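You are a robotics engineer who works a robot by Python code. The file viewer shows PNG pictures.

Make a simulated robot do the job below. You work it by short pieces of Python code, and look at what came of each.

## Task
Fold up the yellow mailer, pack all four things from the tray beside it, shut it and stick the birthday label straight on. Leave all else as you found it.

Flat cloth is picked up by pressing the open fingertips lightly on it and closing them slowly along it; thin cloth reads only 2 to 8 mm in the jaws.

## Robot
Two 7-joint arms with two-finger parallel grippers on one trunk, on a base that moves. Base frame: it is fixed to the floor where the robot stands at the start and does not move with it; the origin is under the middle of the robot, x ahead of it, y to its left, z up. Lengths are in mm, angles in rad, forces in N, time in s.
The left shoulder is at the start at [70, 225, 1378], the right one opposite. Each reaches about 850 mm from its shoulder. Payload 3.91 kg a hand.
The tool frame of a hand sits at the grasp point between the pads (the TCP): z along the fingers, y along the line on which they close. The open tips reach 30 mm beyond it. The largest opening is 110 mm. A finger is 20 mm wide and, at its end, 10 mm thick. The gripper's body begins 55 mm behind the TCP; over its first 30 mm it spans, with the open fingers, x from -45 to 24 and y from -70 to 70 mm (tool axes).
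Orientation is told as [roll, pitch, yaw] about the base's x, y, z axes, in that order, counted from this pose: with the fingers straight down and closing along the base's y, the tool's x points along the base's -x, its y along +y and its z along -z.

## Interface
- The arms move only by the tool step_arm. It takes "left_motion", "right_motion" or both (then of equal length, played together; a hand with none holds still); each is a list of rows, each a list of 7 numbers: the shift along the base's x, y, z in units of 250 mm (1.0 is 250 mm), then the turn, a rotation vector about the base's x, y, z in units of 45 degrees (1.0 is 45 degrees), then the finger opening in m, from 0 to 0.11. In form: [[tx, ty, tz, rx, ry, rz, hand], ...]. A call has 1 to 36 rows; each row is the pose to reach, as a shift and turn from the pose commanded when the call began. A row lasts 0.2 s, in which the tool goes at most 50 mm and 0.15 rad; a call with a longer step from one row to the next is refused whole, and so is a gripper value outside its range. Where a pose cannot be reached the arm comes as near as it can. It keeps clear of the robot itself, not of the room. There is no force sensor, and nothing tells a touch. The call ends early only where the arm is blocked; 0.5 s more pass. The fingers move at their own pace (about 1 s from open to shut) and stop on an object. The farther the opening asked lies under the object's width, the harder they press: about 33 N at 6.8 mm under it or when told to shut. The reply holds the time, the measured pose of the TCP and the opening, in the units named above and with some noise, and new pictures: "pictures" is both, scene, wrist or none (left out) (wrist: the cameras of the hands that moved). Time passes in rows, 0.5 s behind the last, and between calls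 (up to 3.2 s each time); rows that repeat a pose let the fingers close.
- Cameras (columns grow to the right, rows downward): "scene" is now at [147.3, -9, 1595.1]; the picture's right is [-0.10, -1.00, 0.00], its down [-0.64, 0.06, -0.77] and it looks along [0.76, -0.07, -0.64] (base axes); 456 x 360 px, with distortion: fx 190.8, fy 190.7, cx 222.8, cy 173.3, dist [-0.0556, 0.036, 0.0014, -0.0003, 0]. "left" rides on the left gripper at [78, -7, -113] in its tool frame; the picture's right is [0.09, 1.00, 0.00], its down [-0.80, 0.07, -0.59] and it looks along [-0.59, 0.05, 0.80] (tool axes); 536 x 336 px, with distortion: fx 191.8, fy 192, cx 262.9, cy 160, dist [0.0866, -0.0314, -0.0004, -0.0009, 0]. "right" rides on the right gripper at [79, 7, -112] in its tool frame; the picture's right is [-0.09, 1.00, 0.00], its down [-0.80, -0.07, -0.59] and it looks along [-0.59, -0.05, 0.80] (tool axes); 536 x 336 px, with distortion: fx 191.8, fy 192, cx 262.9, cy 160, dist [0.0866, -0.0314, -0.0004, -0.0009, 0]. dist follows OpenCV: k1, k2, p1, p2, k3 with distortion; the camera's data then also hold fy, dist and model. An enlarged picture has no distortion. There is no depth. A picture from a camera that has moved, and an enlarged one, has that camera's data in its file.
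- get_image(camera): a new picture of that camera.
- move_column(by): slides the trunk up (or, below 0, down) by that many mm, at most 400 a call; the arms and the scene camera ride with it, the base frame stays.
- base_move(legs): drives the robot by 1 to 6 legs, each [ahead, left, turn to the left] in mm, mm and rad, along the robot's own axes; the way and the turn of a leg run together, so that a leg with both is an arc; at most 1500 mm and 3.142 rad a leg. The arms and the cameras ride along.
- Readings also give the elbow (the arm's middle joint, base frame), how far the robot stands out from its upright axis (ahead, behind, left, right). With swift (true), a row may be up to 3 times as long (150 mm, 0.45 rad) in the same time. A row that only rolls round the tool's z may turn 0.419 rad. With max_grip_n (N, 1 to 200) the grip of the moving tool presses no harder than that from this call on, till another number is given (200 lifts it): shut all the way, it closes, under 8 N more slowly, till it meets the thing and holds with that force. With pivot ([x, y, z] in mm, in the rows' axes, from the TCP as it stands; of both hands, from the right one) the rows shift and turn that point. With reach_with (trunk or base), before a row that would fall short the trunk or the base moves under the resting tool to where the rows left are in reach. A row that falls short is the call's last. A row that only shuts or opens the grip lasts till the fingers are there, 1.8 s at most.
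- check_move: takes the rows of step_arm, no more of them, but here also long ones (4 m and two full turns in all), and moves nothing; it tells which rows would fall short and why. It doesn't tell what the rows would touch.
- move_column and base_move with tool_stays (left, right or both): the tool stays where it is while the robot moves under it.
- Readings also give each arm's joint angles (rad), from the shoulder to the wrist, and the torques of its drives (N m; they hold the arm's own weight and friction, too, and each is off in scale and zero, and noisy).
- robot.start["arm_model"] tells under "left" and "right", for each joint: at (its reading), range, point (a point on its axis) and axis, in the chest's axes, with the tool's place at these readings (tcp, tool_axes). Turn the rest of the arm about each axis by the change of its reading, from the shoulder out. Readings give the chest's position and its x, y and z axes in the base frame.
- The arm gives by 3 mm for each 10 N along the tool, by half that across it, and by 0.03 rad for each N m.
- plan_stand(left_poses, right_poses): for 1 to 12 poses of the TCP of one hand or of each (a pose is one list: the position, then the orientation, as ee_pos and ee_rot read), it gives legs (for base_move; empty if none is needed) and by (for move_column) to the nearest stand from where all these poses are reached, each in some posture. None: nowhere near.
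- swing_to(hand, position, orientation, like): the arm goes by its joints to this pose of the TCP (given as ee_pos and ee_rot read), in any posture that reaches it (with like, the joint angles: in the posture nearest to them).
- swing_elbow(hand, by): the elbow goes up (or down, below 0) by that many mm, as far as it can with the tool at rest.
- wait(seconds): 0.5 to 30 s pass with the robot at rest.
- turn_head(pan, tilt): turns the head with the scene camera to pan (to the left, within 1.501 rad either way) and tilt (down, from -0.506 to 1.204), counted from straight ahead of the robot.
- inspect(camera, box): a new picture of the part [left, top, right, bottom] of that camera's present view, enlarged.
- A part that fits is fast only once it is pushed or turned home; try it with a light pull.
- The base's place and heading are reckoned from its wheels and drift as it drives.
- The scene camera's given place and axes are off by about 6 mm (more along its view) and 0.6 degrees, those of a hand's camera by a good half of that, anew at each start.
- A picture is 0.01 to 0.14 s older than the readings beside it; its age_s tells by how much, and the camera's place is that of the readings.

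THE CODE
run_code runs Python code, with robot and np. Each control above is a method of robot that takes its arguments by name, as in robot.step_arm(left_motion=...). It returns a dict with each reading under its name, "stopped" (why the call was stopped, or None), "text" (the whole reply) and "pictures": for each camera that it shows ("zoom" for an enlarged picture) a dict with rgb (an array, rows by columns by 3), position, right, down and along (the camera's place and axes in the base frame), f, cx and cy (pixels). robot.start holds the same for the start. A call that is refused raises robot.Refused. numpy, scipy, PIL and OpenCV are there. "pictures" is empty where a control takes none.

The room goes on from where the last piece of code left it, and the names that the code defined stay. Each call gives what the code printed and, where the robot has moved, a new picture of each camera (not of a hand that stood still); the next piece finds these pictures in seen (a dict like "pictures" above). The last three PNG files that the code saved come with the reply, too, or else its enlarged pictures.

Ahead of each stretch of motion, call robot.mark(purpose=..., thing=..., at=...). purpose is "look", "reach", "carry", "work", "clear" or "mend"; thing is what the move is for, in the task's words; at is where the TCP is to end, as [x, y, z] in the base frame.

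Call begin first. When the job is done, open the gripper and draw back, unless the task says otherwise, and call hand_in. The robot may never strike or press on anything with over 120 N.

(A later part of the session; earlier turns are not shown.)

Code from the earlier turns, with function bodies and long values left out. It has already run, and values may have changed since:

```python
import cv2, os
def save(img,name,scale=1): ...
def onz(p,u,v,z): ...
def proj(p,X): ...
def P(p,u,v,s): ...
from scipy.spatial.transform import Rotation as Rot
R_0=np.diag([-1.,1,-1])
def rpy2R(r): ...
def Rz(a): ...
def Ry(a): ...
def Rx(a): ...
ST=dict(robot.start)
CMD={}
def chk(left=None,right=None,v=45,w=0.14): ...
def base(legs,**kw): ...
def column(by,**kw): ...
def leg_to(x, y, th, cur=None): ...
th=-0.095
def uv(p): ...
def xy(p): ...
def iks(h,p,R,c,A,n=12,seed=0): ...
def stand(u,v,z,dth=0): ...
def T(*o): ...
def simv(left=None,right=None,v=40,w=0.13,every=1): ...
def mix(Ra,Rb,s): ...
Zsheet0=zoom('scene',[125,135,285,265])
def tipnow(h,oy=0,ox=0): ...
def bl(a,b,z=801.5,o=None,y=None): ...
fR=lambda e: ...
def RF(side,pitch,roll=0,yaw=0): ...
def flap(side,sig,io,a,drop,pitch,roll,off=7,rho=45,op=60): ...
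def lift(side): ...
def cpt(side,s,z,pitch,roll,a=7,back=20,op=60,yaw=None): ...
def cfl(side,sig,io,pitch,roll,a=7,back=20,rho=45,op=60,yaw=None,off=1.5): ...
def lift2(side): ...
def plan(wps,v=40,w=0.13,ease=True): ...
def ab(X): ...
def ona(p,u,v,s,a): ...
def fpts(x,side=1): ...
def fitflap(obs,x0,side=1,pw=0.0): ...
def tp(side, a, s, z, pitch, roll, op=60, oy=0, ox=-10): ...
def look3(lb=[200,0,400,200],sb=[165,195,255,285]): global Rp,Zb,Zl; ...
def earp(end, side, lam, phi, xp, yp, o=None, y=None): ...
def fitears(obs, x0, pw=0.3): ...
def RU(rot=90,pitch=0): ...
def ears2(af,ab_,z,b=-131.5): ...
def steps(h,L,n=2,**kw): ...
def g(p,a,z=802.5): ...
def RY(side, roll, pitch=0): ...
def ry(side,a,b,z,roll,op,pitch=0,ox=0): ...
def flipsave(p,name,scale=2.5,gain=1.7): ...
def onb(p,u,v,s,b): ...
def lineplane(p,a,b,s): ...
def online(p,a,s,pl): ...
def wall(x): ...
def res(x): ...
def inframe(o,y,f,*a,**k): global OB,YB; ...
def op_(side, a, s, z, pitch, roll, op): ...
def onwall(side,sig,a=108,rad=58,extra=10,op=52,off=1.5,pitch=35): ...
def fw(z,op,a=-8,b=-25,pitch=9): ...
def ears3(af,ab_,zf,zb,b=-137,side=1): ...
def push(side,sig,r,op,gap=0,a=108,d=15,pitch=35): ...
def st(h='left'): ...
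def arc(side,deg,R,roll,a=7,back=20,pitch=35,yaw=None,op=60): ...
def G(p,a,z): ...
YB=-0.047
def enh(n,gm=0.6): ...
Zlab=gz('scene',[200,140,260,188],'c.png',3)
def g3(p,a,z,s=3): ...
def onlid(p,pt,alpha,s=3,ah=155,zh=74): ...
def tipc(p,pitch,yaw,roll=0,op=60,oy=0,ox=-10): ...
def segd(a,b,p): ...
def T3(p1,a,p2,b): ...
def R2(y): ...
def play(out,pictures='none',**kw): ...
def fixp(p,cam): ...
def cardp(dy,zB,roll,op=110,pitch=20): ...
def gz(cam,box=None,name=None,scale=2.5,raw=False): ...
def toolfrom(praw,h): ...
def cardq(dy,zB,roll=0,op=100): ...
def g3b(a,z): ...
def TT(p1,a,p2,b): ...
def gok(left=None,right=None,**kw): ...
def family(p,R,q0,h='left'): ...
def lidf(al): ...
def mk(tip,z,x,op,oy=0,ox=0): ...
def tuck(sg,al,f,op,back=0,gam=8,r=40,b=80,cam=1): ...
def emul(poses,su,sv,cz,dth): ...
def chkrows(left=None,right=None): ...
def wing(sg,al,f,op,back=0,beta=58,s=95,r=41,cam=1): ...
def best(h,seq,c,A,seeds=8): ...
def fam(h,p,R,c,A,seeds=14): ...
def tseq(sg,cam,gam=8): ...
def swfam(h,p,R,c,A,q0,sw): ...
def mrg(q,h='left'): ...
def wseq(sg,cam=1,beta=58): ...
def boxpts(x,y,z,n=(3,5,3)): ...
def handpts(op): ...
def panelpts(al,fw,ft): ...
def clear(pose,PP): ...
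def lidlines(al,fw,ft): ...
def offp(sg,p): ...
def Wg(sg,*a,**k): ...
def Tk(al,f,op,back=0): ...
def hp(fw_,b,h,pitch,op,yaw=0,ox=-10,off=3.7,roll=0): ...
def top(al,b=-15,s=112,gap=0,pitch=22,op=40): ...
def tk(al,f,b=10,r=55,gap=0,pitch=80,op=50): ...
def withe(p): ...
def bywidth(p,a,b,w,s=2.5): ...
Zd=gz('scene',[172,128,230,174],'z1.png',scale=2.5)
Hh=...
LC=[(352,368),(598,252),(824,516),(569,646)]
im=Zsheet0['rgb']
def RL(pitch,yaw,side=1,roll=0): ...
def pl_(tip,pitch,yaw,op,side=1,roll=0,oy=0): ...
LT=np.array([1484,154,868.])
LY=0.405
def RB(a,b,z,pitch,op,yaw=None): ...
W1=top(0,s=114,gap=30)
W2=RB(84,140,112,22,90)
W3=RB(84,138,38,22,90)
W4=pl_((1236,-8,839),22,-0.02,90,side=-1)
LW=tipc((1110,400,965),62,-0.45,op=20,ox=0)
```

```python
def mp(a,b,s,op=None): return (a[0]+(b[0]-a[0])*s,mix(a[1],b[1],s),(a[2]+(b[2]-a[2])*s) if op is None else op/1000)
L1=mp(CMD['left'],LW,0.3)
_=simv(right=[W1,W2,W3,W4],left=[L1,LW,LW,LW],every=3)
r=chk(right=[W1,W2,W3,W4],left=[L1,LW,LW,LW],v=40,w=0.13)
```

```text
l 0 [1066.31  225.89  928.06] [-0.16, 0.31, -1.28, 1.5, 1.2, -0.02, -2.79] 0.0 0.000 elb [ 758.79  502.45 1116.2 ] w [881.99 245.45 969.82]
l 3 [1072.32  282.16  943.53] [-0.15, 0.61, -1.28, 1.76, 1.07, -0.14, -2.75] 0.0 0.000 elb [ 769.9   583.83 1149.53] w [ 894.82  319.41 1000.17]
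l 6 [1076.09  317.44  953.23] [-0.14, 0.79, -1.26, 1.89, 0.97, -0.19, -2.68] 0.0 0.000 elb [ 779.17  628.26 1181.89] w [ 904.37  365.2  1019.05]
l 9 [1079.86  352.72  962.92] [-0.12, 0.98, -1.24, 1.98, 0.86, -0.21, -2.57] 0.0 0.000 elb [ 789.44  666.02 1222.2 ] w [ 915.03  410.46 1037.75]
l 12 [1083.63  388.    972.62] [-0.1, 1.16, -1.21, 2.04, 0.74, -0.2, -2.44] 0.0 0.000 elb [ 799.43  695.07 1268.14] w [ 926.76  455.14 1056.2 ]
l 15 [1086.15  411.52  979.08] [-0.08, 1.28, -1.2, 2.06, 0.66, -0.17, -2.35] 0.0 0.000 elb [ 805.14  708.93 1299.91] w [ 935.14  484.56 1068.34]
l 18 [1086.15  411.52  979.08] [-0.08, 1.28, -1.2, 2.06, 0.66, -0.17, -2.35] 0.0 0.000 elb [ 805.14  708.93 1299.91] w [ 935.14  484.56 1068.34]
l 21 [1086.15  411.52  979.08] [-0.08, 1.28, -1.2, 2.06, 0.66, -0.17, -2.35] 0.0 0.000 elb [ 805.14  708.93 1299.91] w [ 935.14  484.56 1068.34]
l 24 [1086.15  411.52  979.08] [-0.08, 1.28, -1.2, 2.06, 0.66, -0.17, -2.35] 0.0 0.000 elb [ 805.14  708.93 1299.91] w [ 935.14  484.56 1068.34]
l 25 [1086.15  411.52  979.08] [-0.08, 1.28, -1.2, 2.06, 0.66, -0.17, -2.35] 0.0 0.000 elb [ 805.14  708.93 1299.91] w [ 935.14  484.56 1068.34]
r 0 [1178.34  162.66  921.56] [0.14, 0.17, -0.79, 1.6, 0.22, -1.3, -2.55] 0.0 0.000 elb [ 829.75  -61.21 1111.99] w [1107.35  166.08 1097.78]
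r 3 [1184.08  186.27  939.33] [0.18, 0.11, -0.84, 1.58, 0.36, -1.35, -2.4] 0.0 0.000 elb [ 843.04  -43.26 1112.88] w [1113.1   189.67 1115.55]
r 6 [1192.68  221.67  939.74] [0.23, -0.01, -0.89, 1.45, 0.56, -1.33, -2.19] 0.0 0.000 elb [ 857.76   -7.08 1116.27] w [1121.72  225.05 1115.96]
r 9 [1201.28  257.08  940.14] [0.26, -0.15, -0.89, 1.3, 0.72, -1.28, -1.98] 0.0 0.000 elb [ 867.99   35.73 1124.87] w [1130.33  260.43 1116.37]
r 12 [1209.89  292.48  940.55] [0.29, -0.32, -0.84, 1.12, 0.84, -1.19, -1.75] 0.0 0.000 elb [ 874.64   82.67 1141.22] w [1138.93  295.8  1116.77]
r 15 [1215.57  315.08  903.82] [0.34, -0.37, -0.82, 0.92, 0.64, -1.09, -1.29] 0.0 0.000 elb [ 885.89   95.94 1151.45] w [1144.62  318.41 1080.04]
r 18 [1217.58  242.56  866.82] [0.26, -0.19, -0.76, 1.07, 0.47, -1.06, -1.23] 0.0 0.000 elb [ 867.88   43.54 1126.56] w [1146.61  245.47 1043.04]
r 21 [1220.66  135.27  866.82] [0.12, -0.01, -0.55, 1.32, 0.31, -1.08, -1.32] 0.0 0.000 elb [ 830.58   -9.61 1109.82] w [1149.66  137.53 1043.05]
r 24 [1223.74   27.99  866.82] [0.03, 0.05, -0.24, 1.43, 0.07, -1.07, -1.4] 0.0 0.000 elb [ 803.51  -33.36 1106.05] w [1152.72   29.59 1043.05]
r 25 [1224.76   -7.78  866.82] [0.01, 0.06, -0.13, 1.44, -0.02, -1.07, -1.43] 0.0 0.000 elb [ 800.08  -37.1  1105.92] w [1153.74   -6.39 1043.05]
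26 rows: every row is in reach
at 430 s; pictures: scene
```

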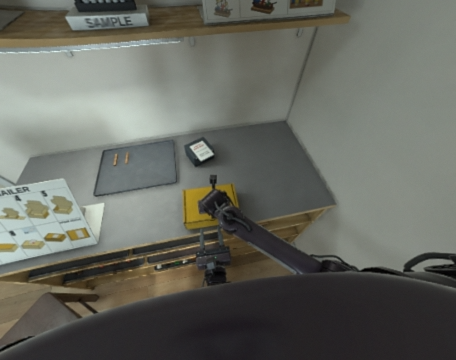

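```python
LW=tipc((1075,390,935),68,-0.3,op=20,ox=0)
W1=top(0,s=114,gap=28)
robot.mark(purpose='reach',thing='shut yellow mailer (left wall, to slide it clear of the label dispenser)',at=[float(x) for x in W2[0]])
W2b=(W2[0],W2[1],W2[2])
r=gok(right=[W1,W2b],left=[mp(CMD['left'],LW,0.18),LW],v=[16,40],w=0.148)
st('right')
ps=gz('scene',[165,160,275,247],'z1.png',scale=2)
pr=gz('right',[0,0,536,336],'z2.png',scale=2.5)
pl=gz('left',[200,0,536,210],'z3.png',scale=2.5)
```

```text
14 rows: every row is in reach
tip [125.2 150.4 130.5] open 90.3 err [-0.69  0.69  1.78] rot [ 0.15  2.97 -4.8 ] tau [13.59, -7.52, 1.69, 6.95, 0.43, 0.47, -0.14]
at 435 s; pictures: scene, right, left, z1.png, z2.png, z3.png
```

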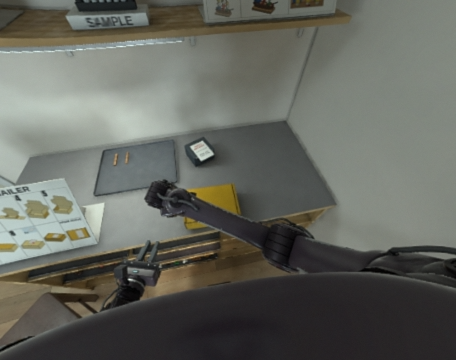

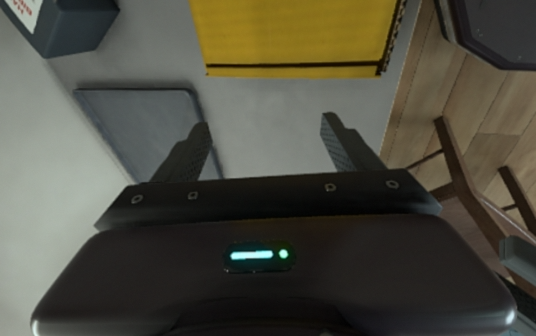

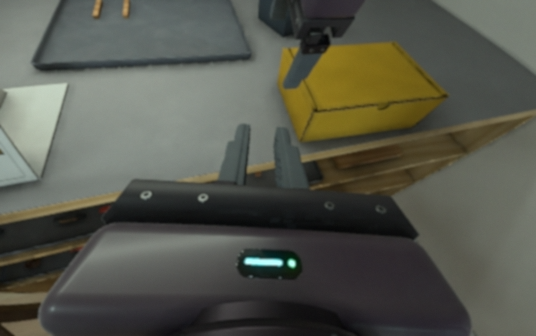

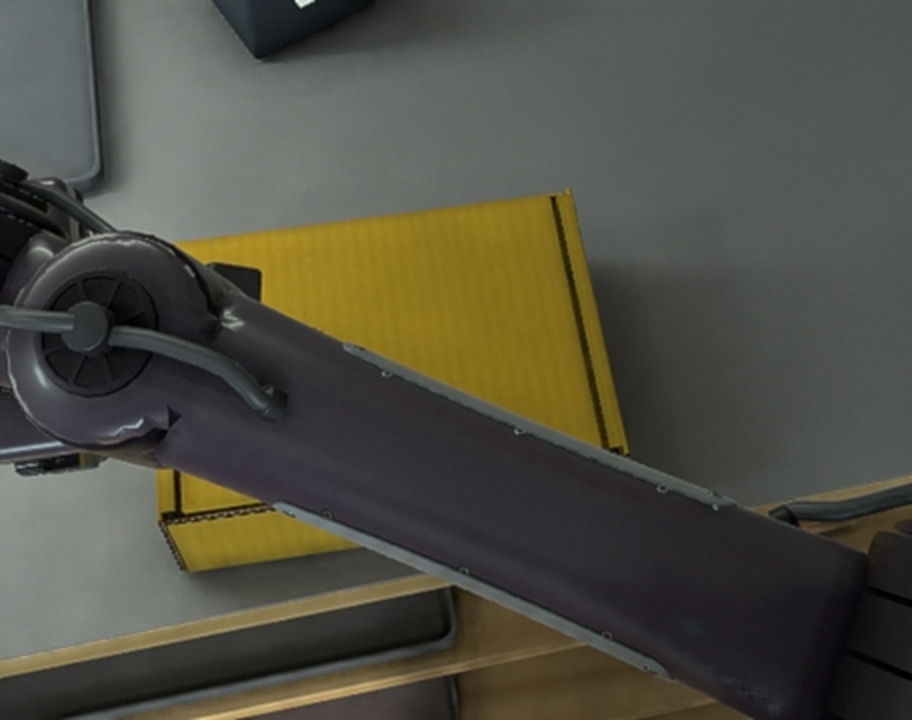

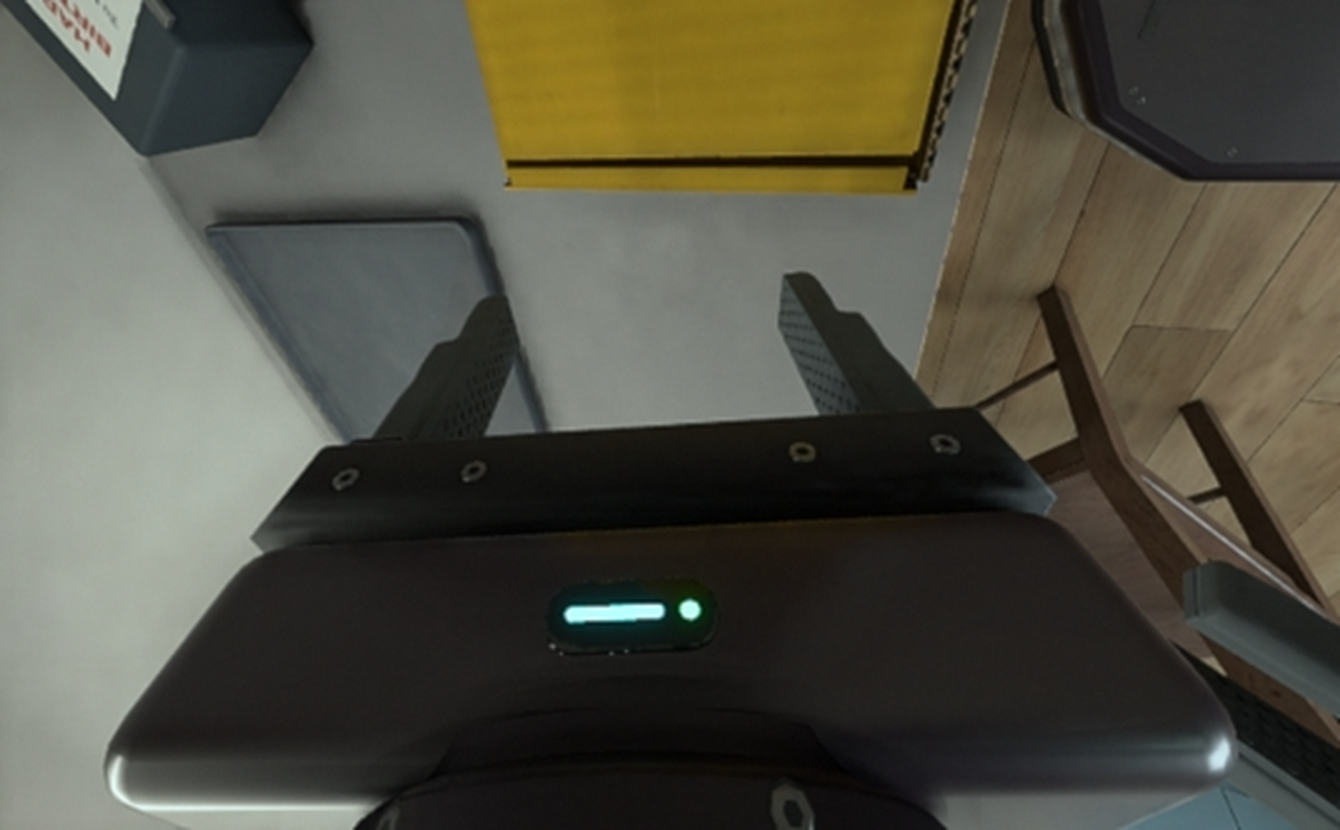

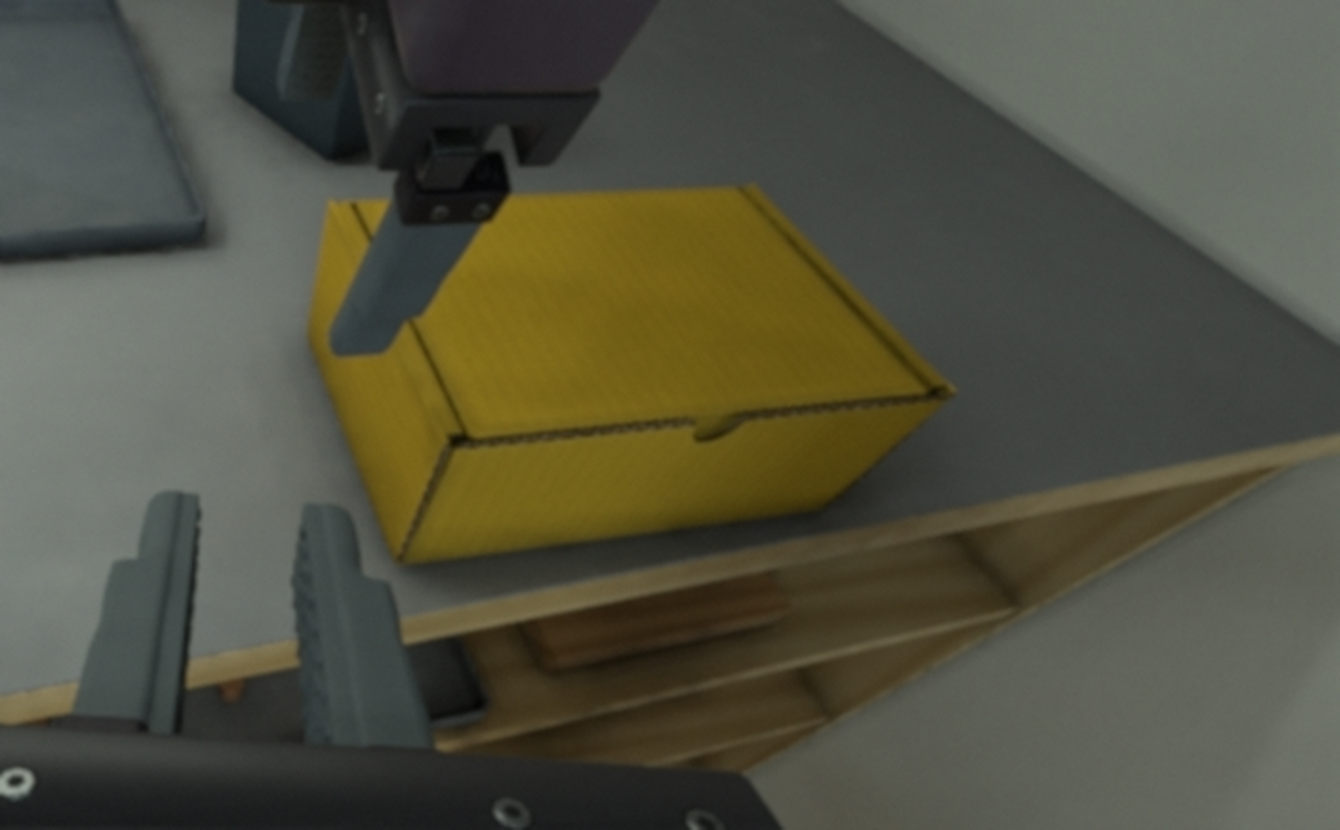

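```python
print('wall',ab(g(pr,(505,188),875)),ab(g(pr,(915,193),875)))
print('label FL',T(P(pr,117,99,2.5),P(Zd,352,368,2.5)))
print('box BR',T(P(pl,757,184,2.5),P(ps,571,190,2)), 'box FL',T(P(pl,452,440,2.5),P(ps,160,522,2)))
print('disp bottom',T(P(pr,313,45,2.5),P(Zd,468,770,2.5)))
pr_disp=pr
W3=RB(84,136,38,22,90)
Wa=pl_((1227,280,839),22,YB,90,side=-1)
robot.mark(purpose='work',thing='shut yellow mailer (slide it right)',at=[float(x) for x in W4[0]])
r=gok(right=[W3,Wa,mp(Wa,W4,0.9),W4],v=[30,18,26,15])
st('right')
ps=gz('scene',[190,150,320,253],'z1.png',scale=2)
pr=gz('right',[0,0,536,336],'z2.png',scale=2.5)
```

```text
wall [160.7 111.9  74. ] [  5.2 112.5  74. ]
label FL (array([1561.26,  226.58,  868.68]), [0.6, 0.6])
box BR (array([1296.32,   51.42,  870.4 ]), [0.7, 0.7]) box FL (array([1148.28,  289.18,  875.  ]), [2.4, 2.4])
disp bottom (array([1476.04,  213.85,  796.59]), [0.4, 0.4])
17 rows: every row is in reach
tip [ 149.5 -172.8   54.2] open 90.3 err [-0.39 -1.22 -0.42] rot [0.09 4.97 2.2 ] tau [13.16, 4.32, 3.88, 6.48, 0.66, 0.19, -0.02]
at 439 s; pictures: scene, right, z1.png, z2.png
```

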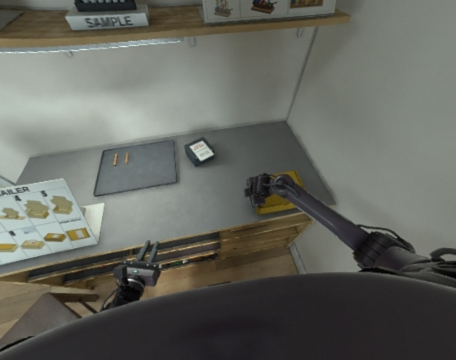

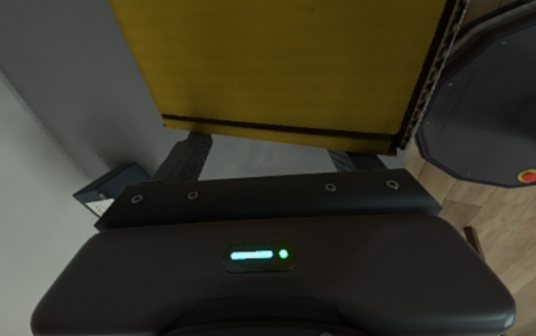

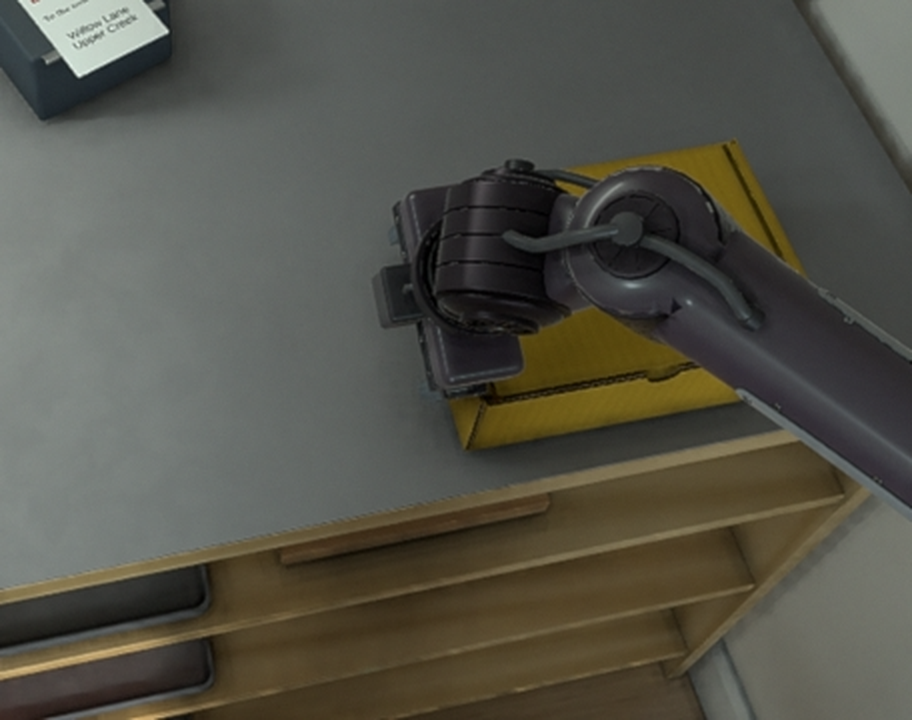

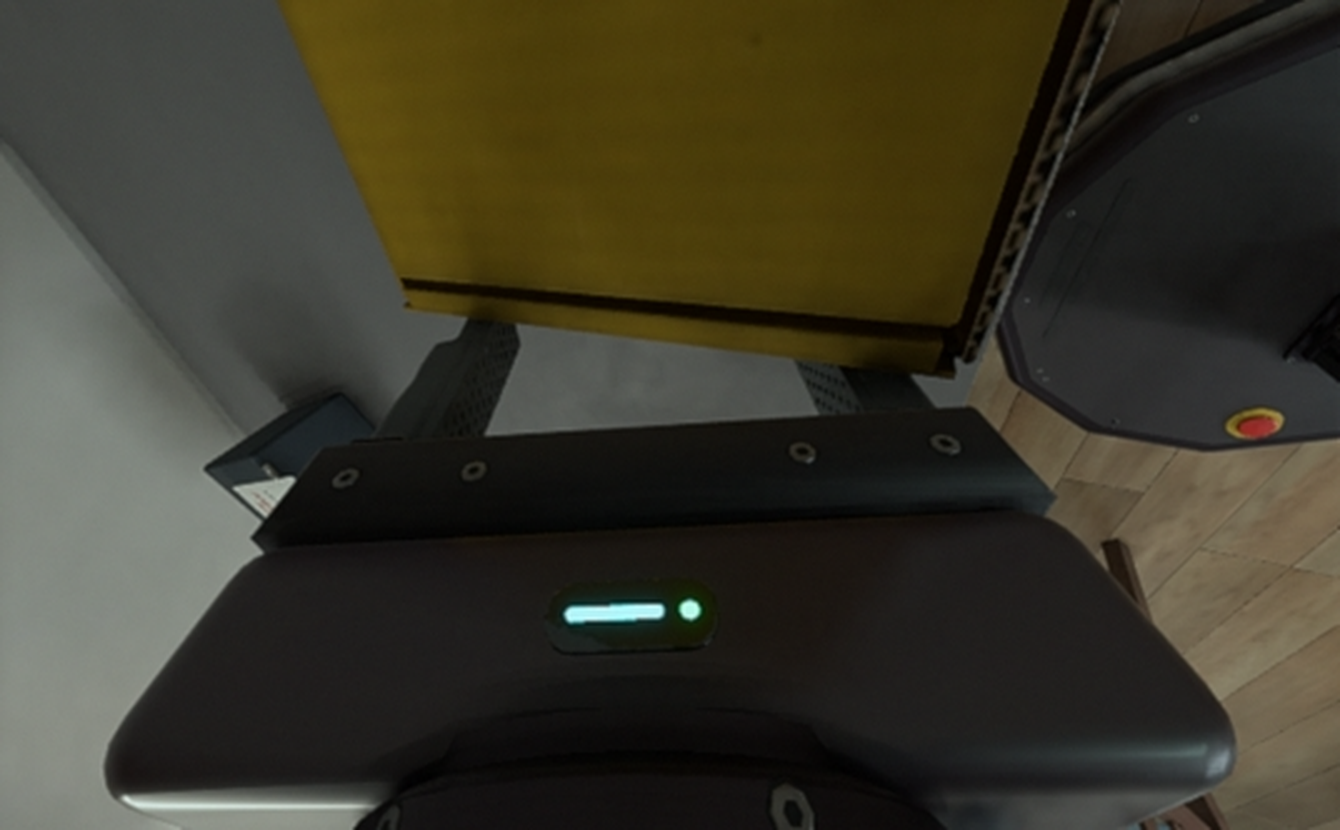

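```python
print('box',g(pr,(405,307),875),g(pr,(952,378),875), uv(onz(*P(ps,736,140,2),875)), uv(onz(*P(ps,487,403,2),875)))
print(ST['robot x, y, heading'], uv([*ST['robot x, y, heading'][:2],0]), ST.get('robot stands out'), [k for k in ST])
NE=np.array([1469.,146.5]); LY=0.41; ld=np.array([np.cos(LY),np.sin(LY),0]); ln_=np.array([-np.sin(LY),np.cos(LY),0])
def lab(s,dz=0,pitch=80,op=24,lat=0,z0=870.): return pl_(np.array([*NE,z0+dz])+s*ld+lat*ln_,pitch,LY,op,side=-1)
for stn in [(830,160,1405,-0.035),(830,160,1350,-0.035),(830,120,1405,-0.035)]:
    c,A=stand(*stn)
    for nm,h,p in [('pinch','right',lab(18)),('place','right',pl_((1200,-152,890),80,0,0,-1)),('press','left',tipc((1280,-152,876),45,-0.9,op=0,ox=0))]:
        sols=iks(h,p[0],p[1],c,A,n=2)
        print(stn,nm,[(np.round(q,2).tolist(),uv(pts[3]).round(0).tolist()) for q,pts in sols[:2]])
```

```text
box [1304.58  -23.28  875.  ] [1148.92  -20.01  875.  ] [1308.43 -255.91  875.  ] [1152.03  -27.96  875.  ]
[737.8, 134.7, -0.13] [721.7  204.08   0.  ] None ['stopped', 'text', 't', 'left_ee_pos', 'left_ee_rot', 'left_opening', 'left_joint angles', 'left_joint torques', 'left_elbow', 'right_ee_pos', 'right_ee_rot', 'right_opening', 'right_joint angles', 'right_joint torques', 'right_elbow', 'trunk travel left (down, up)', 'robot x, y, heading', 'stands out', 'chest position', 'chest axes', 'head pan, tilt', 'pictures', 'arm_model', "left joints allow a turn about the tool's z of", "right joints allow a turn about the tool's z of", 'right hand out of reach, approached as far as the arm can', '0.97 times; it has an f, cx and cy of its own', 'stopped in row 16 (left hand)', 'stopped in row 2 (left hand)', 'left hand out of reach, approached as far as the arm can']
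(830, 160, 1405, -0.035) pinch [([0.47, -0.07, -0.88, 0.45, 0.34, 0.43, -1.02], [1041.0, -36.0, 1146.0]), ([0.54, -0.1, -1.17, 0.31, 0.54, 0.38, -0.7], [1053.0, -24.0, 1155.0])]
(830, 160, 1405, -0.035) place [([-0.47, 0.71, -0.73, 1.5, 0.91, 0.29, -0.79], [792.0, -249.0, 1188.0]), ([-0.27, 0.81, -1.08, 1.45, 1.13, 0.14, -0.65], [836.0, -271.0, 1192.0])]
(830, 160, 1405, -0.035) press [([0.41, -0.31, -1.13, 0.82, 0.02, -0.53, -2.78], [1024.0, 270.0, 1152.0]), ([1.0, -0.37, -2.16, 0.81, -0.18, -0.41, -1.37], [1128.0, 251.0, 1249.0])]
(830, 160, 1350, -0.035) pinch [([0.64, 0.2, -1.56, 0.83, 0.65, -0.05, -0.49], [1069.0, -113.0, 1112.0]), ([0.52, 0.18, -1.28, 0.87, 0.52, 0.07, -0.73], [1045.0, -109.0, 1095.0])]
(830, 160, 1350, -0.035) place [([-0.62, 0.81, -0.61, 1.75, 0.88, 0.21, -0.87], [774.0, -273.0, 1166.0]), ([-0.37, 0.96, -1.0, 1.71, 1.12, 0.08, -0.74], [828.0, -300.0, 1172.0])]
(830, 160, 1350, -0.035) press [([0.52, -0.2, -1.27, 1.06, -0.09, -0.69, -2.51], [1057.0, 300.0, 1103.0]), ([1.25, -0.37, -2.23, 1.05, -0.29, -0.45, -1.08], [1160.0, 250.0, 1253.0])]
(830, 120, 1405, -0.035) pinch [([0.53, -0.23, -0.64, 0.25, 0.21, 0.54, -1.28], [1056.0, -33.0, 1164.0]), ([0.57, -0.26, -0.01, 0.16, -0.29, 0.56, -1.99], [1069.0, -37.0, 1172.0])]
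(830, 120, 1405, -0.035) place [([-0.45, 0.65, -0.79, 1.52, 0.93, 0.26, -0.87], [793.0, -274.0, 1176.0]), ([-0.27, 0.74, -1.1, 1.47, 1.14, 0.13, -0.75], [834.0, -295.0, 1178.0])]
(830, 120, 1405, -0.035) press [([0.37, -0.15, -1.14, 1.02, -0.02, -0.57, -2.75], [1021.0, 275.0, 1135.0]), ([1.21, -0.37, -2.45, 1.02, -0.13, -0.43, -0.99], [1156.0, 213.0, 1295.0])]
at 439 s; pictures: none, as the robot has not moved
```

```python
pre=lab(-80,dz=22,pitch=78,op=26)
shift=xy(np.array([108.,-44,-55]))
pre0=(pre[0]-shift,pre[1],pre[2])
A1=pl_((1242,30,872),27,0.02,80,side=-1)
robot.mark(purpose='reach',thing='birthday label (free end)',at=[float(x) for x in lab(18)[0]])
r=gok(right=[A1,pre0],v=40,w=0.14)
if r is not None and not r.get('stopped'):
    tg=xy([826,162,0]); lg=leg_to(tg[0],tg[1],-0.13); print(lg)
    r=base([lg]); print(r['stopped'], uv([*ST['robot x, y, heading'][:2],0]), ST['robot x, y, heading'])
    if not r['stopped']:
        r=column(-55); print(r['stopped'],ST['chest position'])
print(tipnow('right'),tipnow('left'))
ps=gz('scene',[165,135,265,214],'z1.png',scale=2.5)
pr=gz('right',[130,20,400,190],'z2.png',scale=2.5)
```

```text
9 rows: every row is in reach
[105.7126380266014, -38.40257447620597, 0.0]
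None [825.31 162.52   0.  ] [837.0, 83.5, -0.139]
None [840.2, 82.2, 1348.6]
[1391.77  112.67  893.31] [1179.28  344.92  880.67]
at 446 s; pictures: scene, right, left, z1.png, z2.png
```

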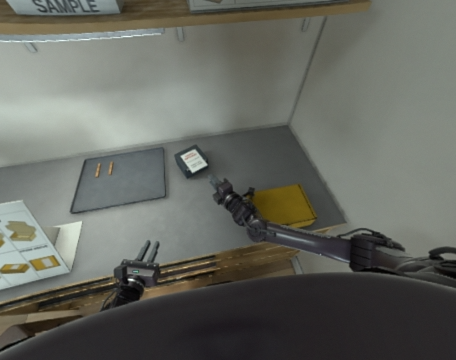

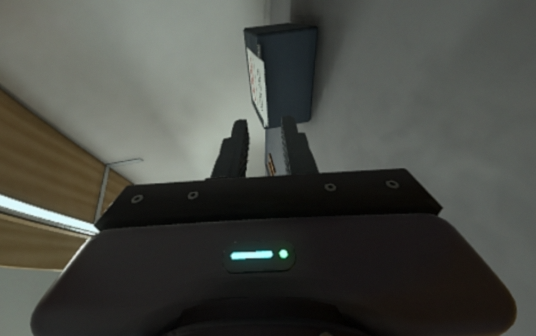

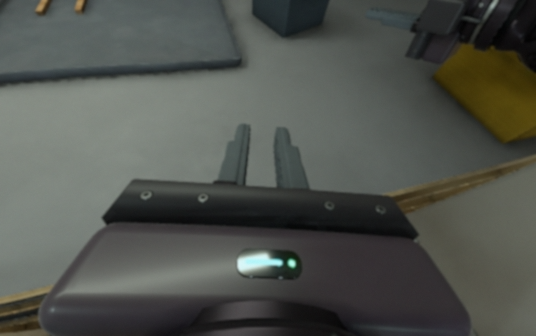

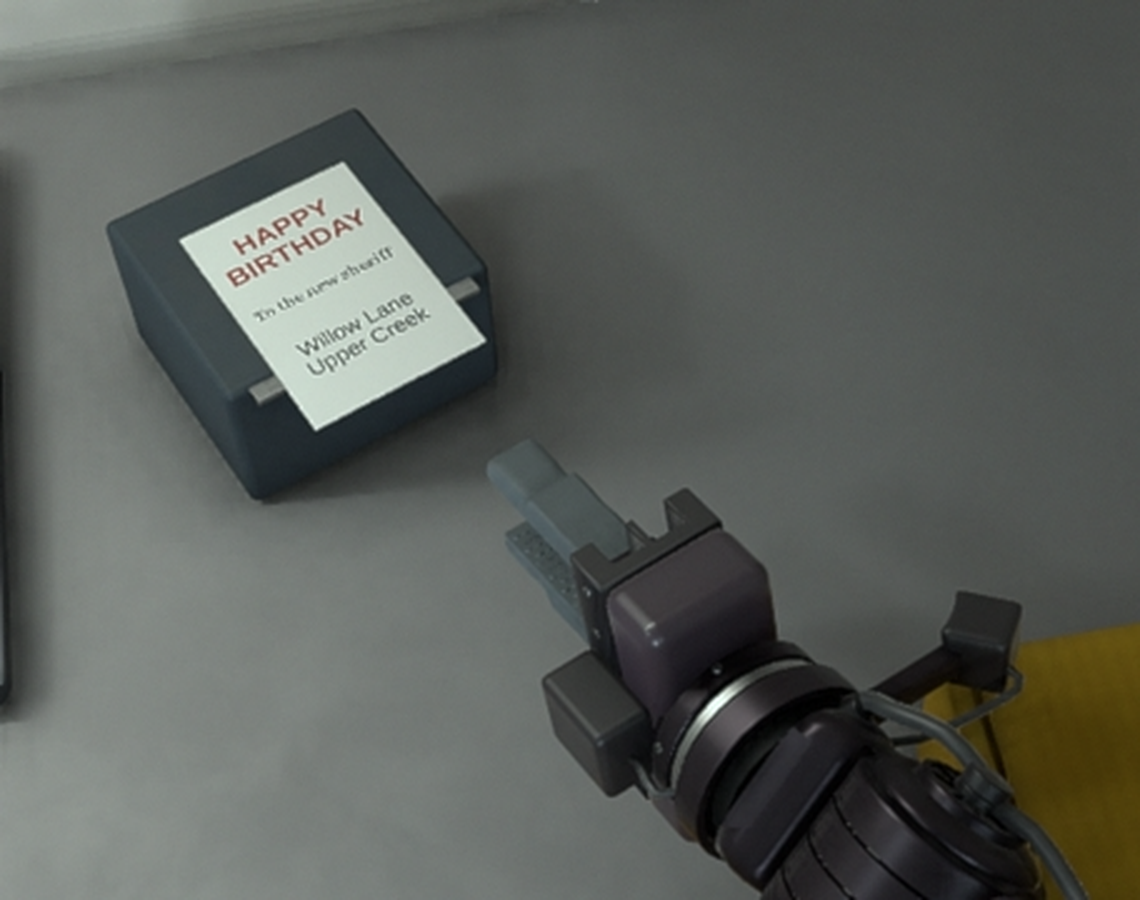

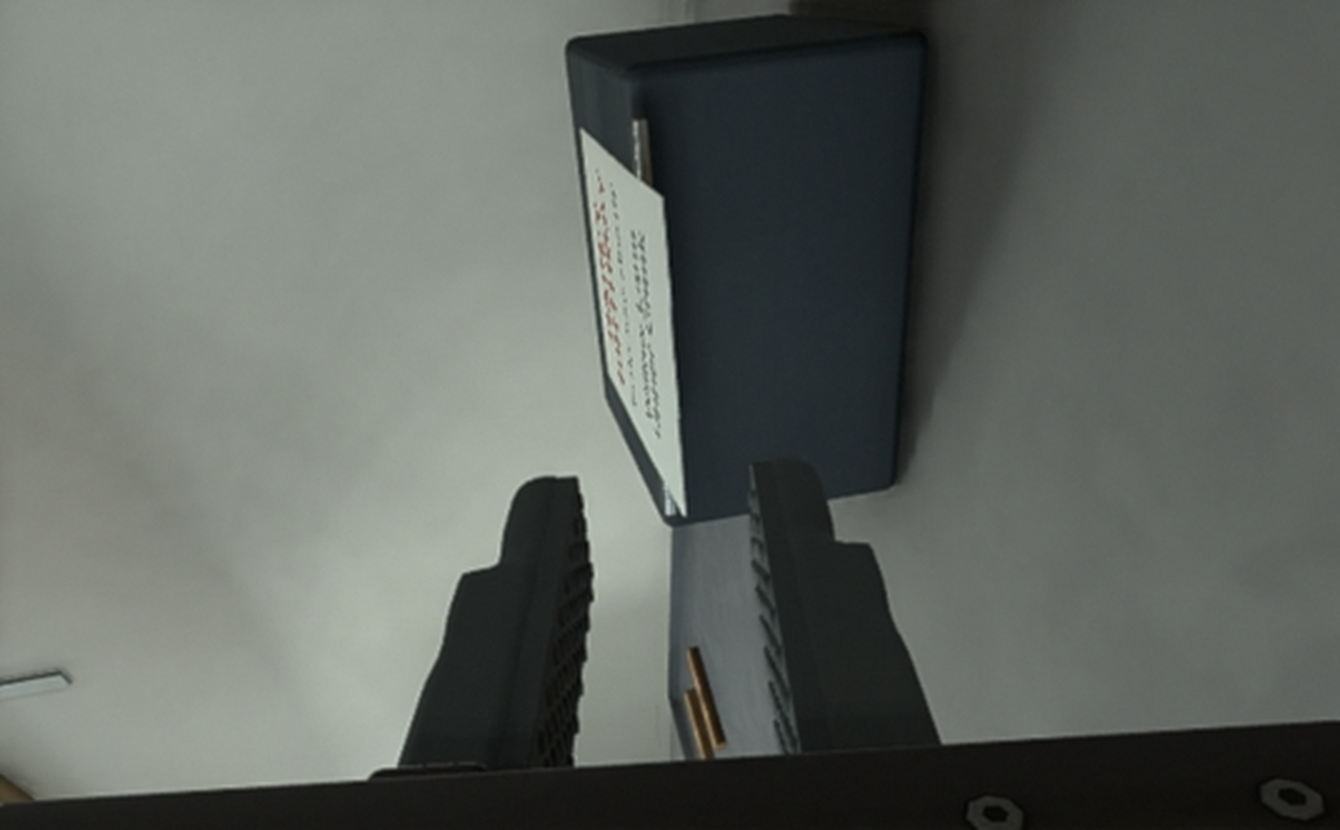

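```python
prz=gz('right',[235,35,295,135],'z3.png',scale=3)
obs={'FR':((343,161),(581,128)),'NR':((486,341),(664,197)),'NL':((315,431),(686,516)),'FL':((179,240),(607,374)),'barR':((481,288),(646,119)),'up tip R':((533,440),(577,477)),'botR':((499,373),(926,34)),'botL':((260,501),(895,486))}
LP={}
for k,(a,b) in obs.items():
    X,e=T(P(ps,*a,2.5),P(pr,*b,2.5)); LP[k]=X; print(k,X,e)
for oy in (13,-13): print('tip model',oy,tipnow('right',oy,10))
d=(LP['FR']+LP['FL']-LP['NR']-LP['NL'])/2; w_=(LP['FL']+LP['NL']-LP['FR']-LP['NR'])/2
print(np.linalg.norm(d),np.linalg.norm(w_),np.arctan2(d[1],d[0]),np.arctan2(-w_[0],w_[1]))
print('overhang',(LP['barR']-LP['NR'])@d/np.linalg.norm(d))
print('scene view of upper tip: model px',proj(ps,[xy(tipnow('right',-13,10)),xy(tipnow('right',-13,-10)),xy(tipnow('right',13,-10)),xy(tipnow('right',13,10))])*2.5)
print('hand view model px',proj(pr,[xy(tipnow('right',-13,10)),xy(tipnow('right',13,10))])*2.5)
Zd2=ps; pr_l0=pr
```

```text
FR [1588.2   157.21  873.62] [0.7, 0.7]
NR [1480.95  112.36  873.41] [1.3, 1.3]
NL [1450.07  182.61  873.82] [0.8, 0.8]
FL [1556.49  227.51  874.69] [0.5, 0.5]
barR [1509.48  110.81  871.23] [1.9, 1.9]
up tip R [1402.22  105.27  908.67] [3.8, 3.8]
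botR [1520.38  105.73  799.5 ] [1.4, 1.4]
botL [1472.24  212.7   800.82] [1.2, 1.2]
tip model 13 [1393.22  102.36  880.63]
tip model -13 [1398.28  104.63  906.04]
115.87757064712815 76.93023464570632 0.3976607272313738 0.418947621836888
overhang 25.69659007247683
scene view of upper tip: model px [[531.8  461.51]
 [484.76 487.47]
 [497.38 536.49]
 [543.25 510.71]]
hand view model px [[581.28 470.48]
 [741.38 457.19]]
at 446 s; pictures: z3.png
```

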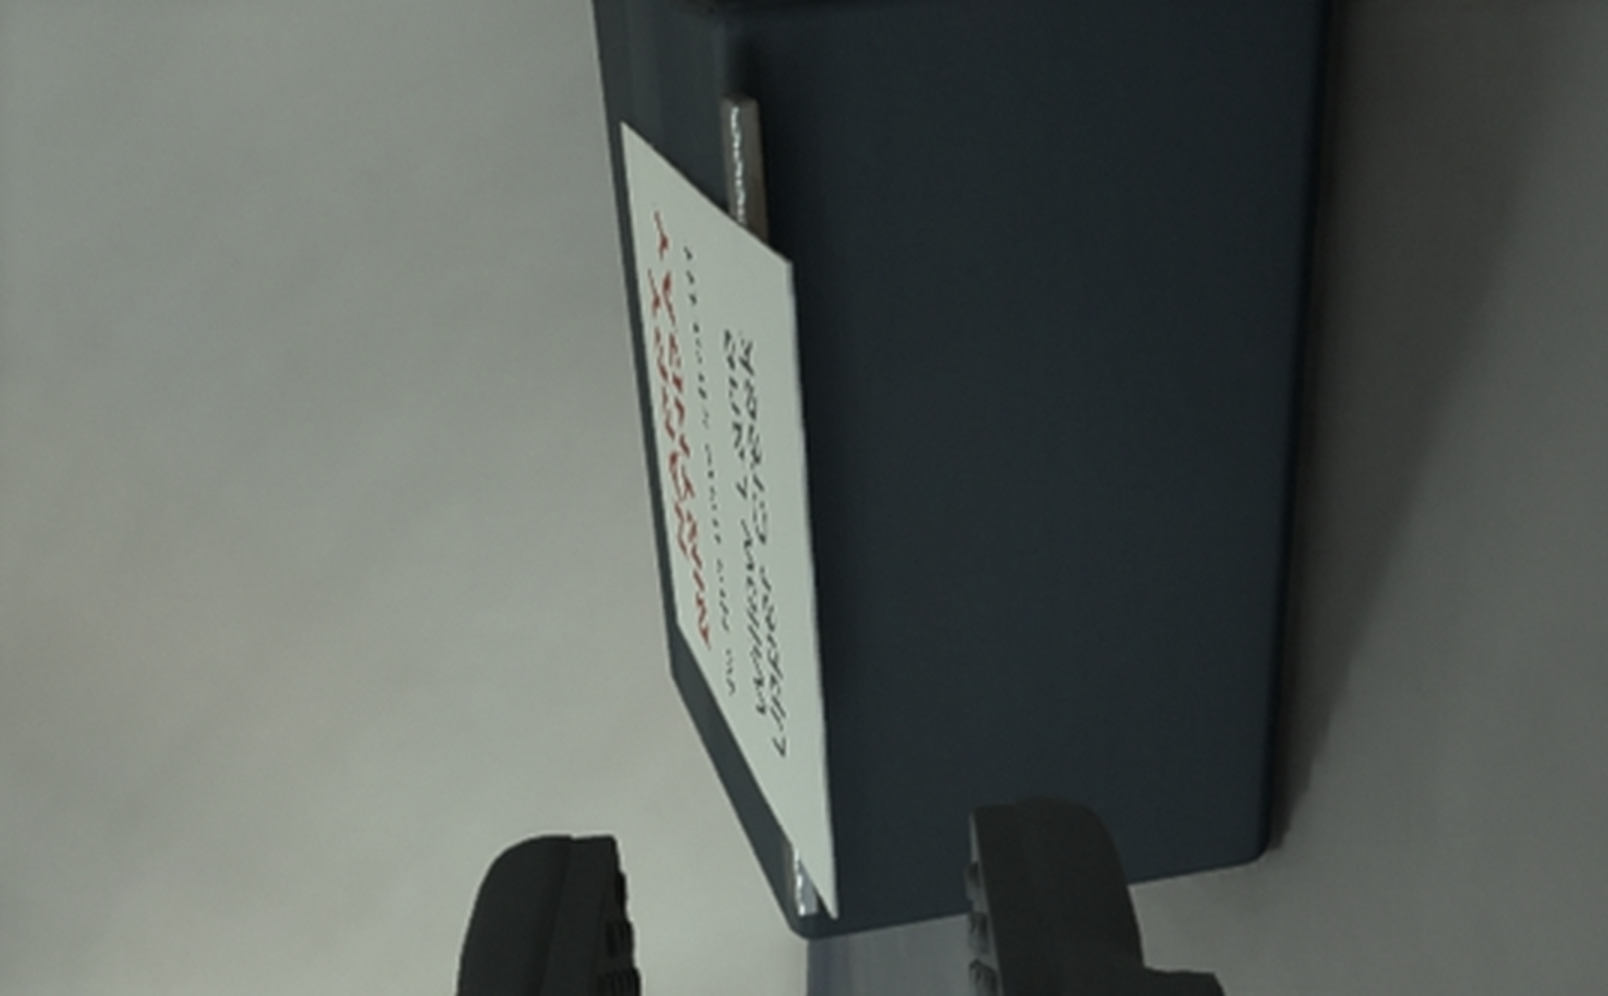

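```python
NE=np.array([1465.5,147.5]); LY=0.405; ld=np.array([np.cos(LY),np.sin(LY),0]); ln_=np.array([-np.sin(LY),np.cos(LY),0])
def lab(s,dz=0,pitch=87,op=24,lat=0,z0=873.3): return pl_(np.array([*NE,z0+dz])+s*ld+lat*ln_,pitch,LY,op,side=-1)
robot.mark(purpose='reach',thing='birthday label (free end)',at=[float(x) for x in lab(16)[0]])
r=gok(right=[lab(-22,dz=2,pitch=86),lab(16)],v=[25,13],w=0.06)
print(tipnow('right'),uv(np.array(ST['right_ee_pos'])-CMD['right'][0]),uv(Rot.from_matrix(rpy2R(ST['right_ee_rot'])@CMD['right'][1].T).as_rotvec())*1000,ST['right_joint angles'],uv(ST['right_elbow']))
ps=gz('scene',[170,138,240,193],'z1.png',scale=2.5)
pr=gz('right',[190,20,340,180],'z2.png',scale=3)
```

```text
6 rows: every row is in reach
[1482.18  155.27  873.08] [ 1.98  1.43 -0.27] [ 2.45 -0.65  1.2 ] [0.469, 0.08, -1.147, 0.721, 0.576, 0.293, -0.805] [1030.64  -78.99 1086.8 ]
at 447 s; pictures: scene, right, z1.png, z2.png
```

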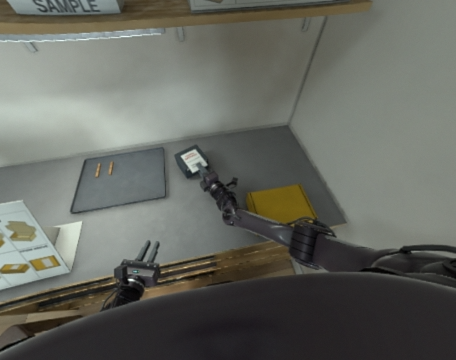

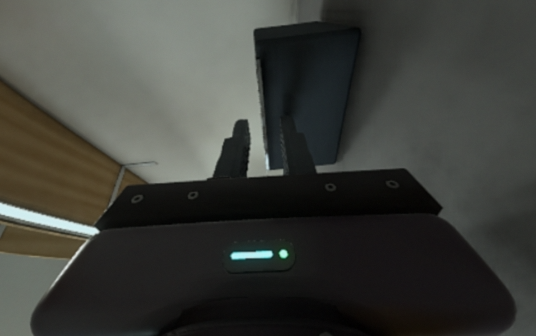

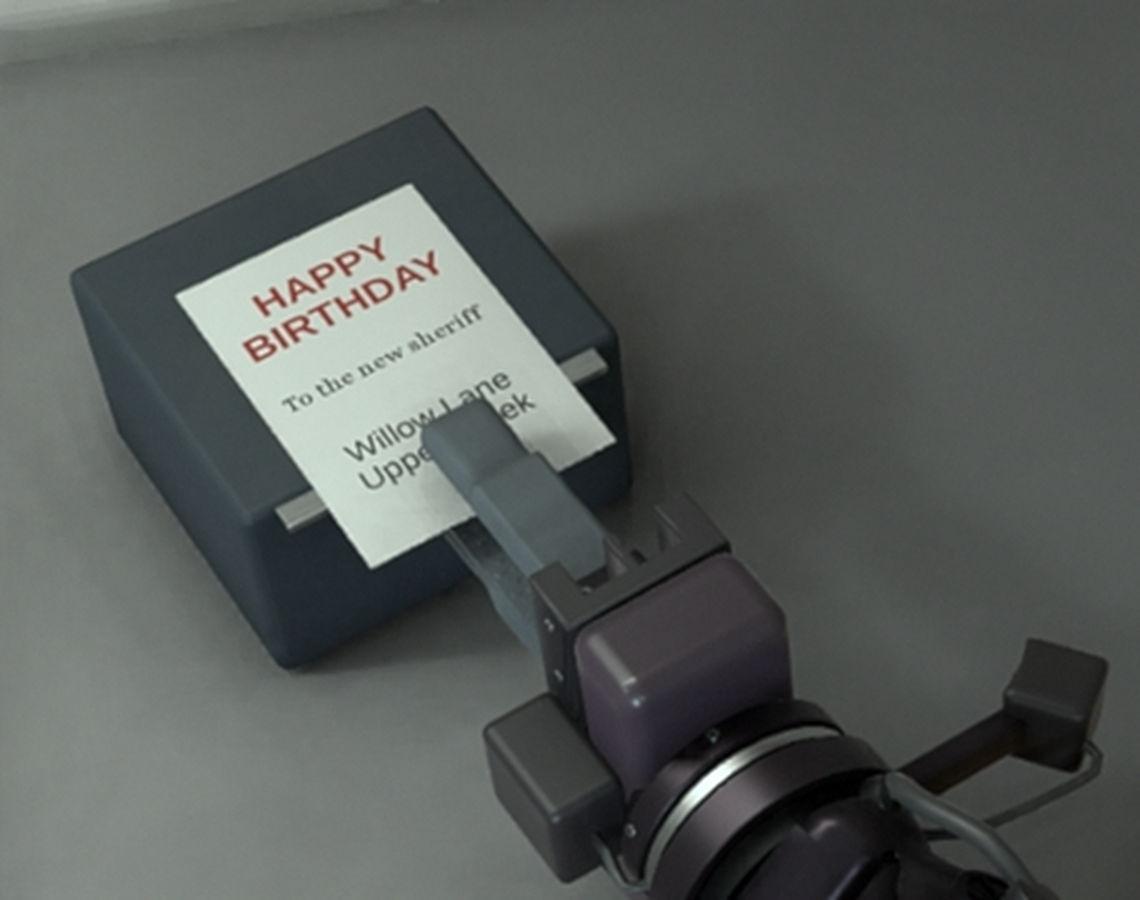

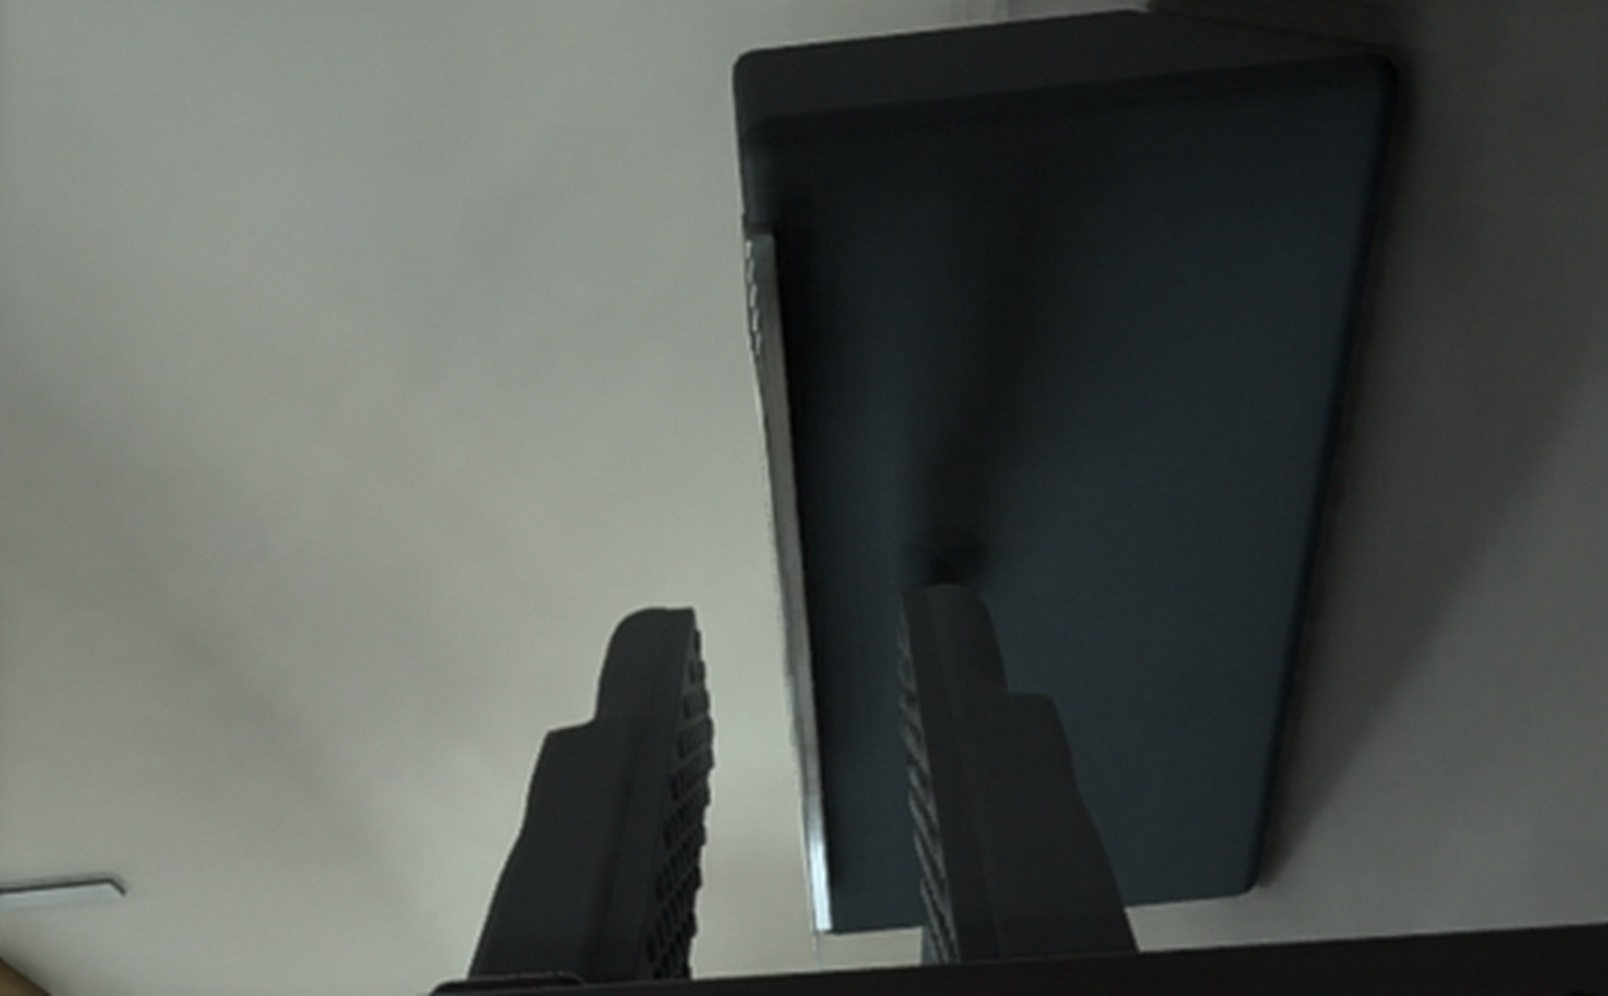

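```python
robot.mark(purpose='reach',thing='birthday label (pinch)',at=[float(x) for x in lab(16,dz=1.8)[0]])
p=lab(16,dz=1.8,op=0)
r=play({'right':[list(lab(16,dz=1.8,op=10)),list(p),list(p)]},max_grip_n=30)
print(tipnow('right'),ST['right_opening'],uv(np.array(ST['right_ee_pos'])-CMD['right'][0]))
ps=gz('scene',[170,138,240,193],'z1.png',scale=2.5)
pr=gz('right',[190,20,340,180],'z2.png',scale=3)
print(ST['right_opening'])
```

```text
[1481.46  154.4   876.33] 0.1 [1.26 0.56 1.03]
0.1
at 448 s; pictures: scene, right, z1.png, z2.png
```

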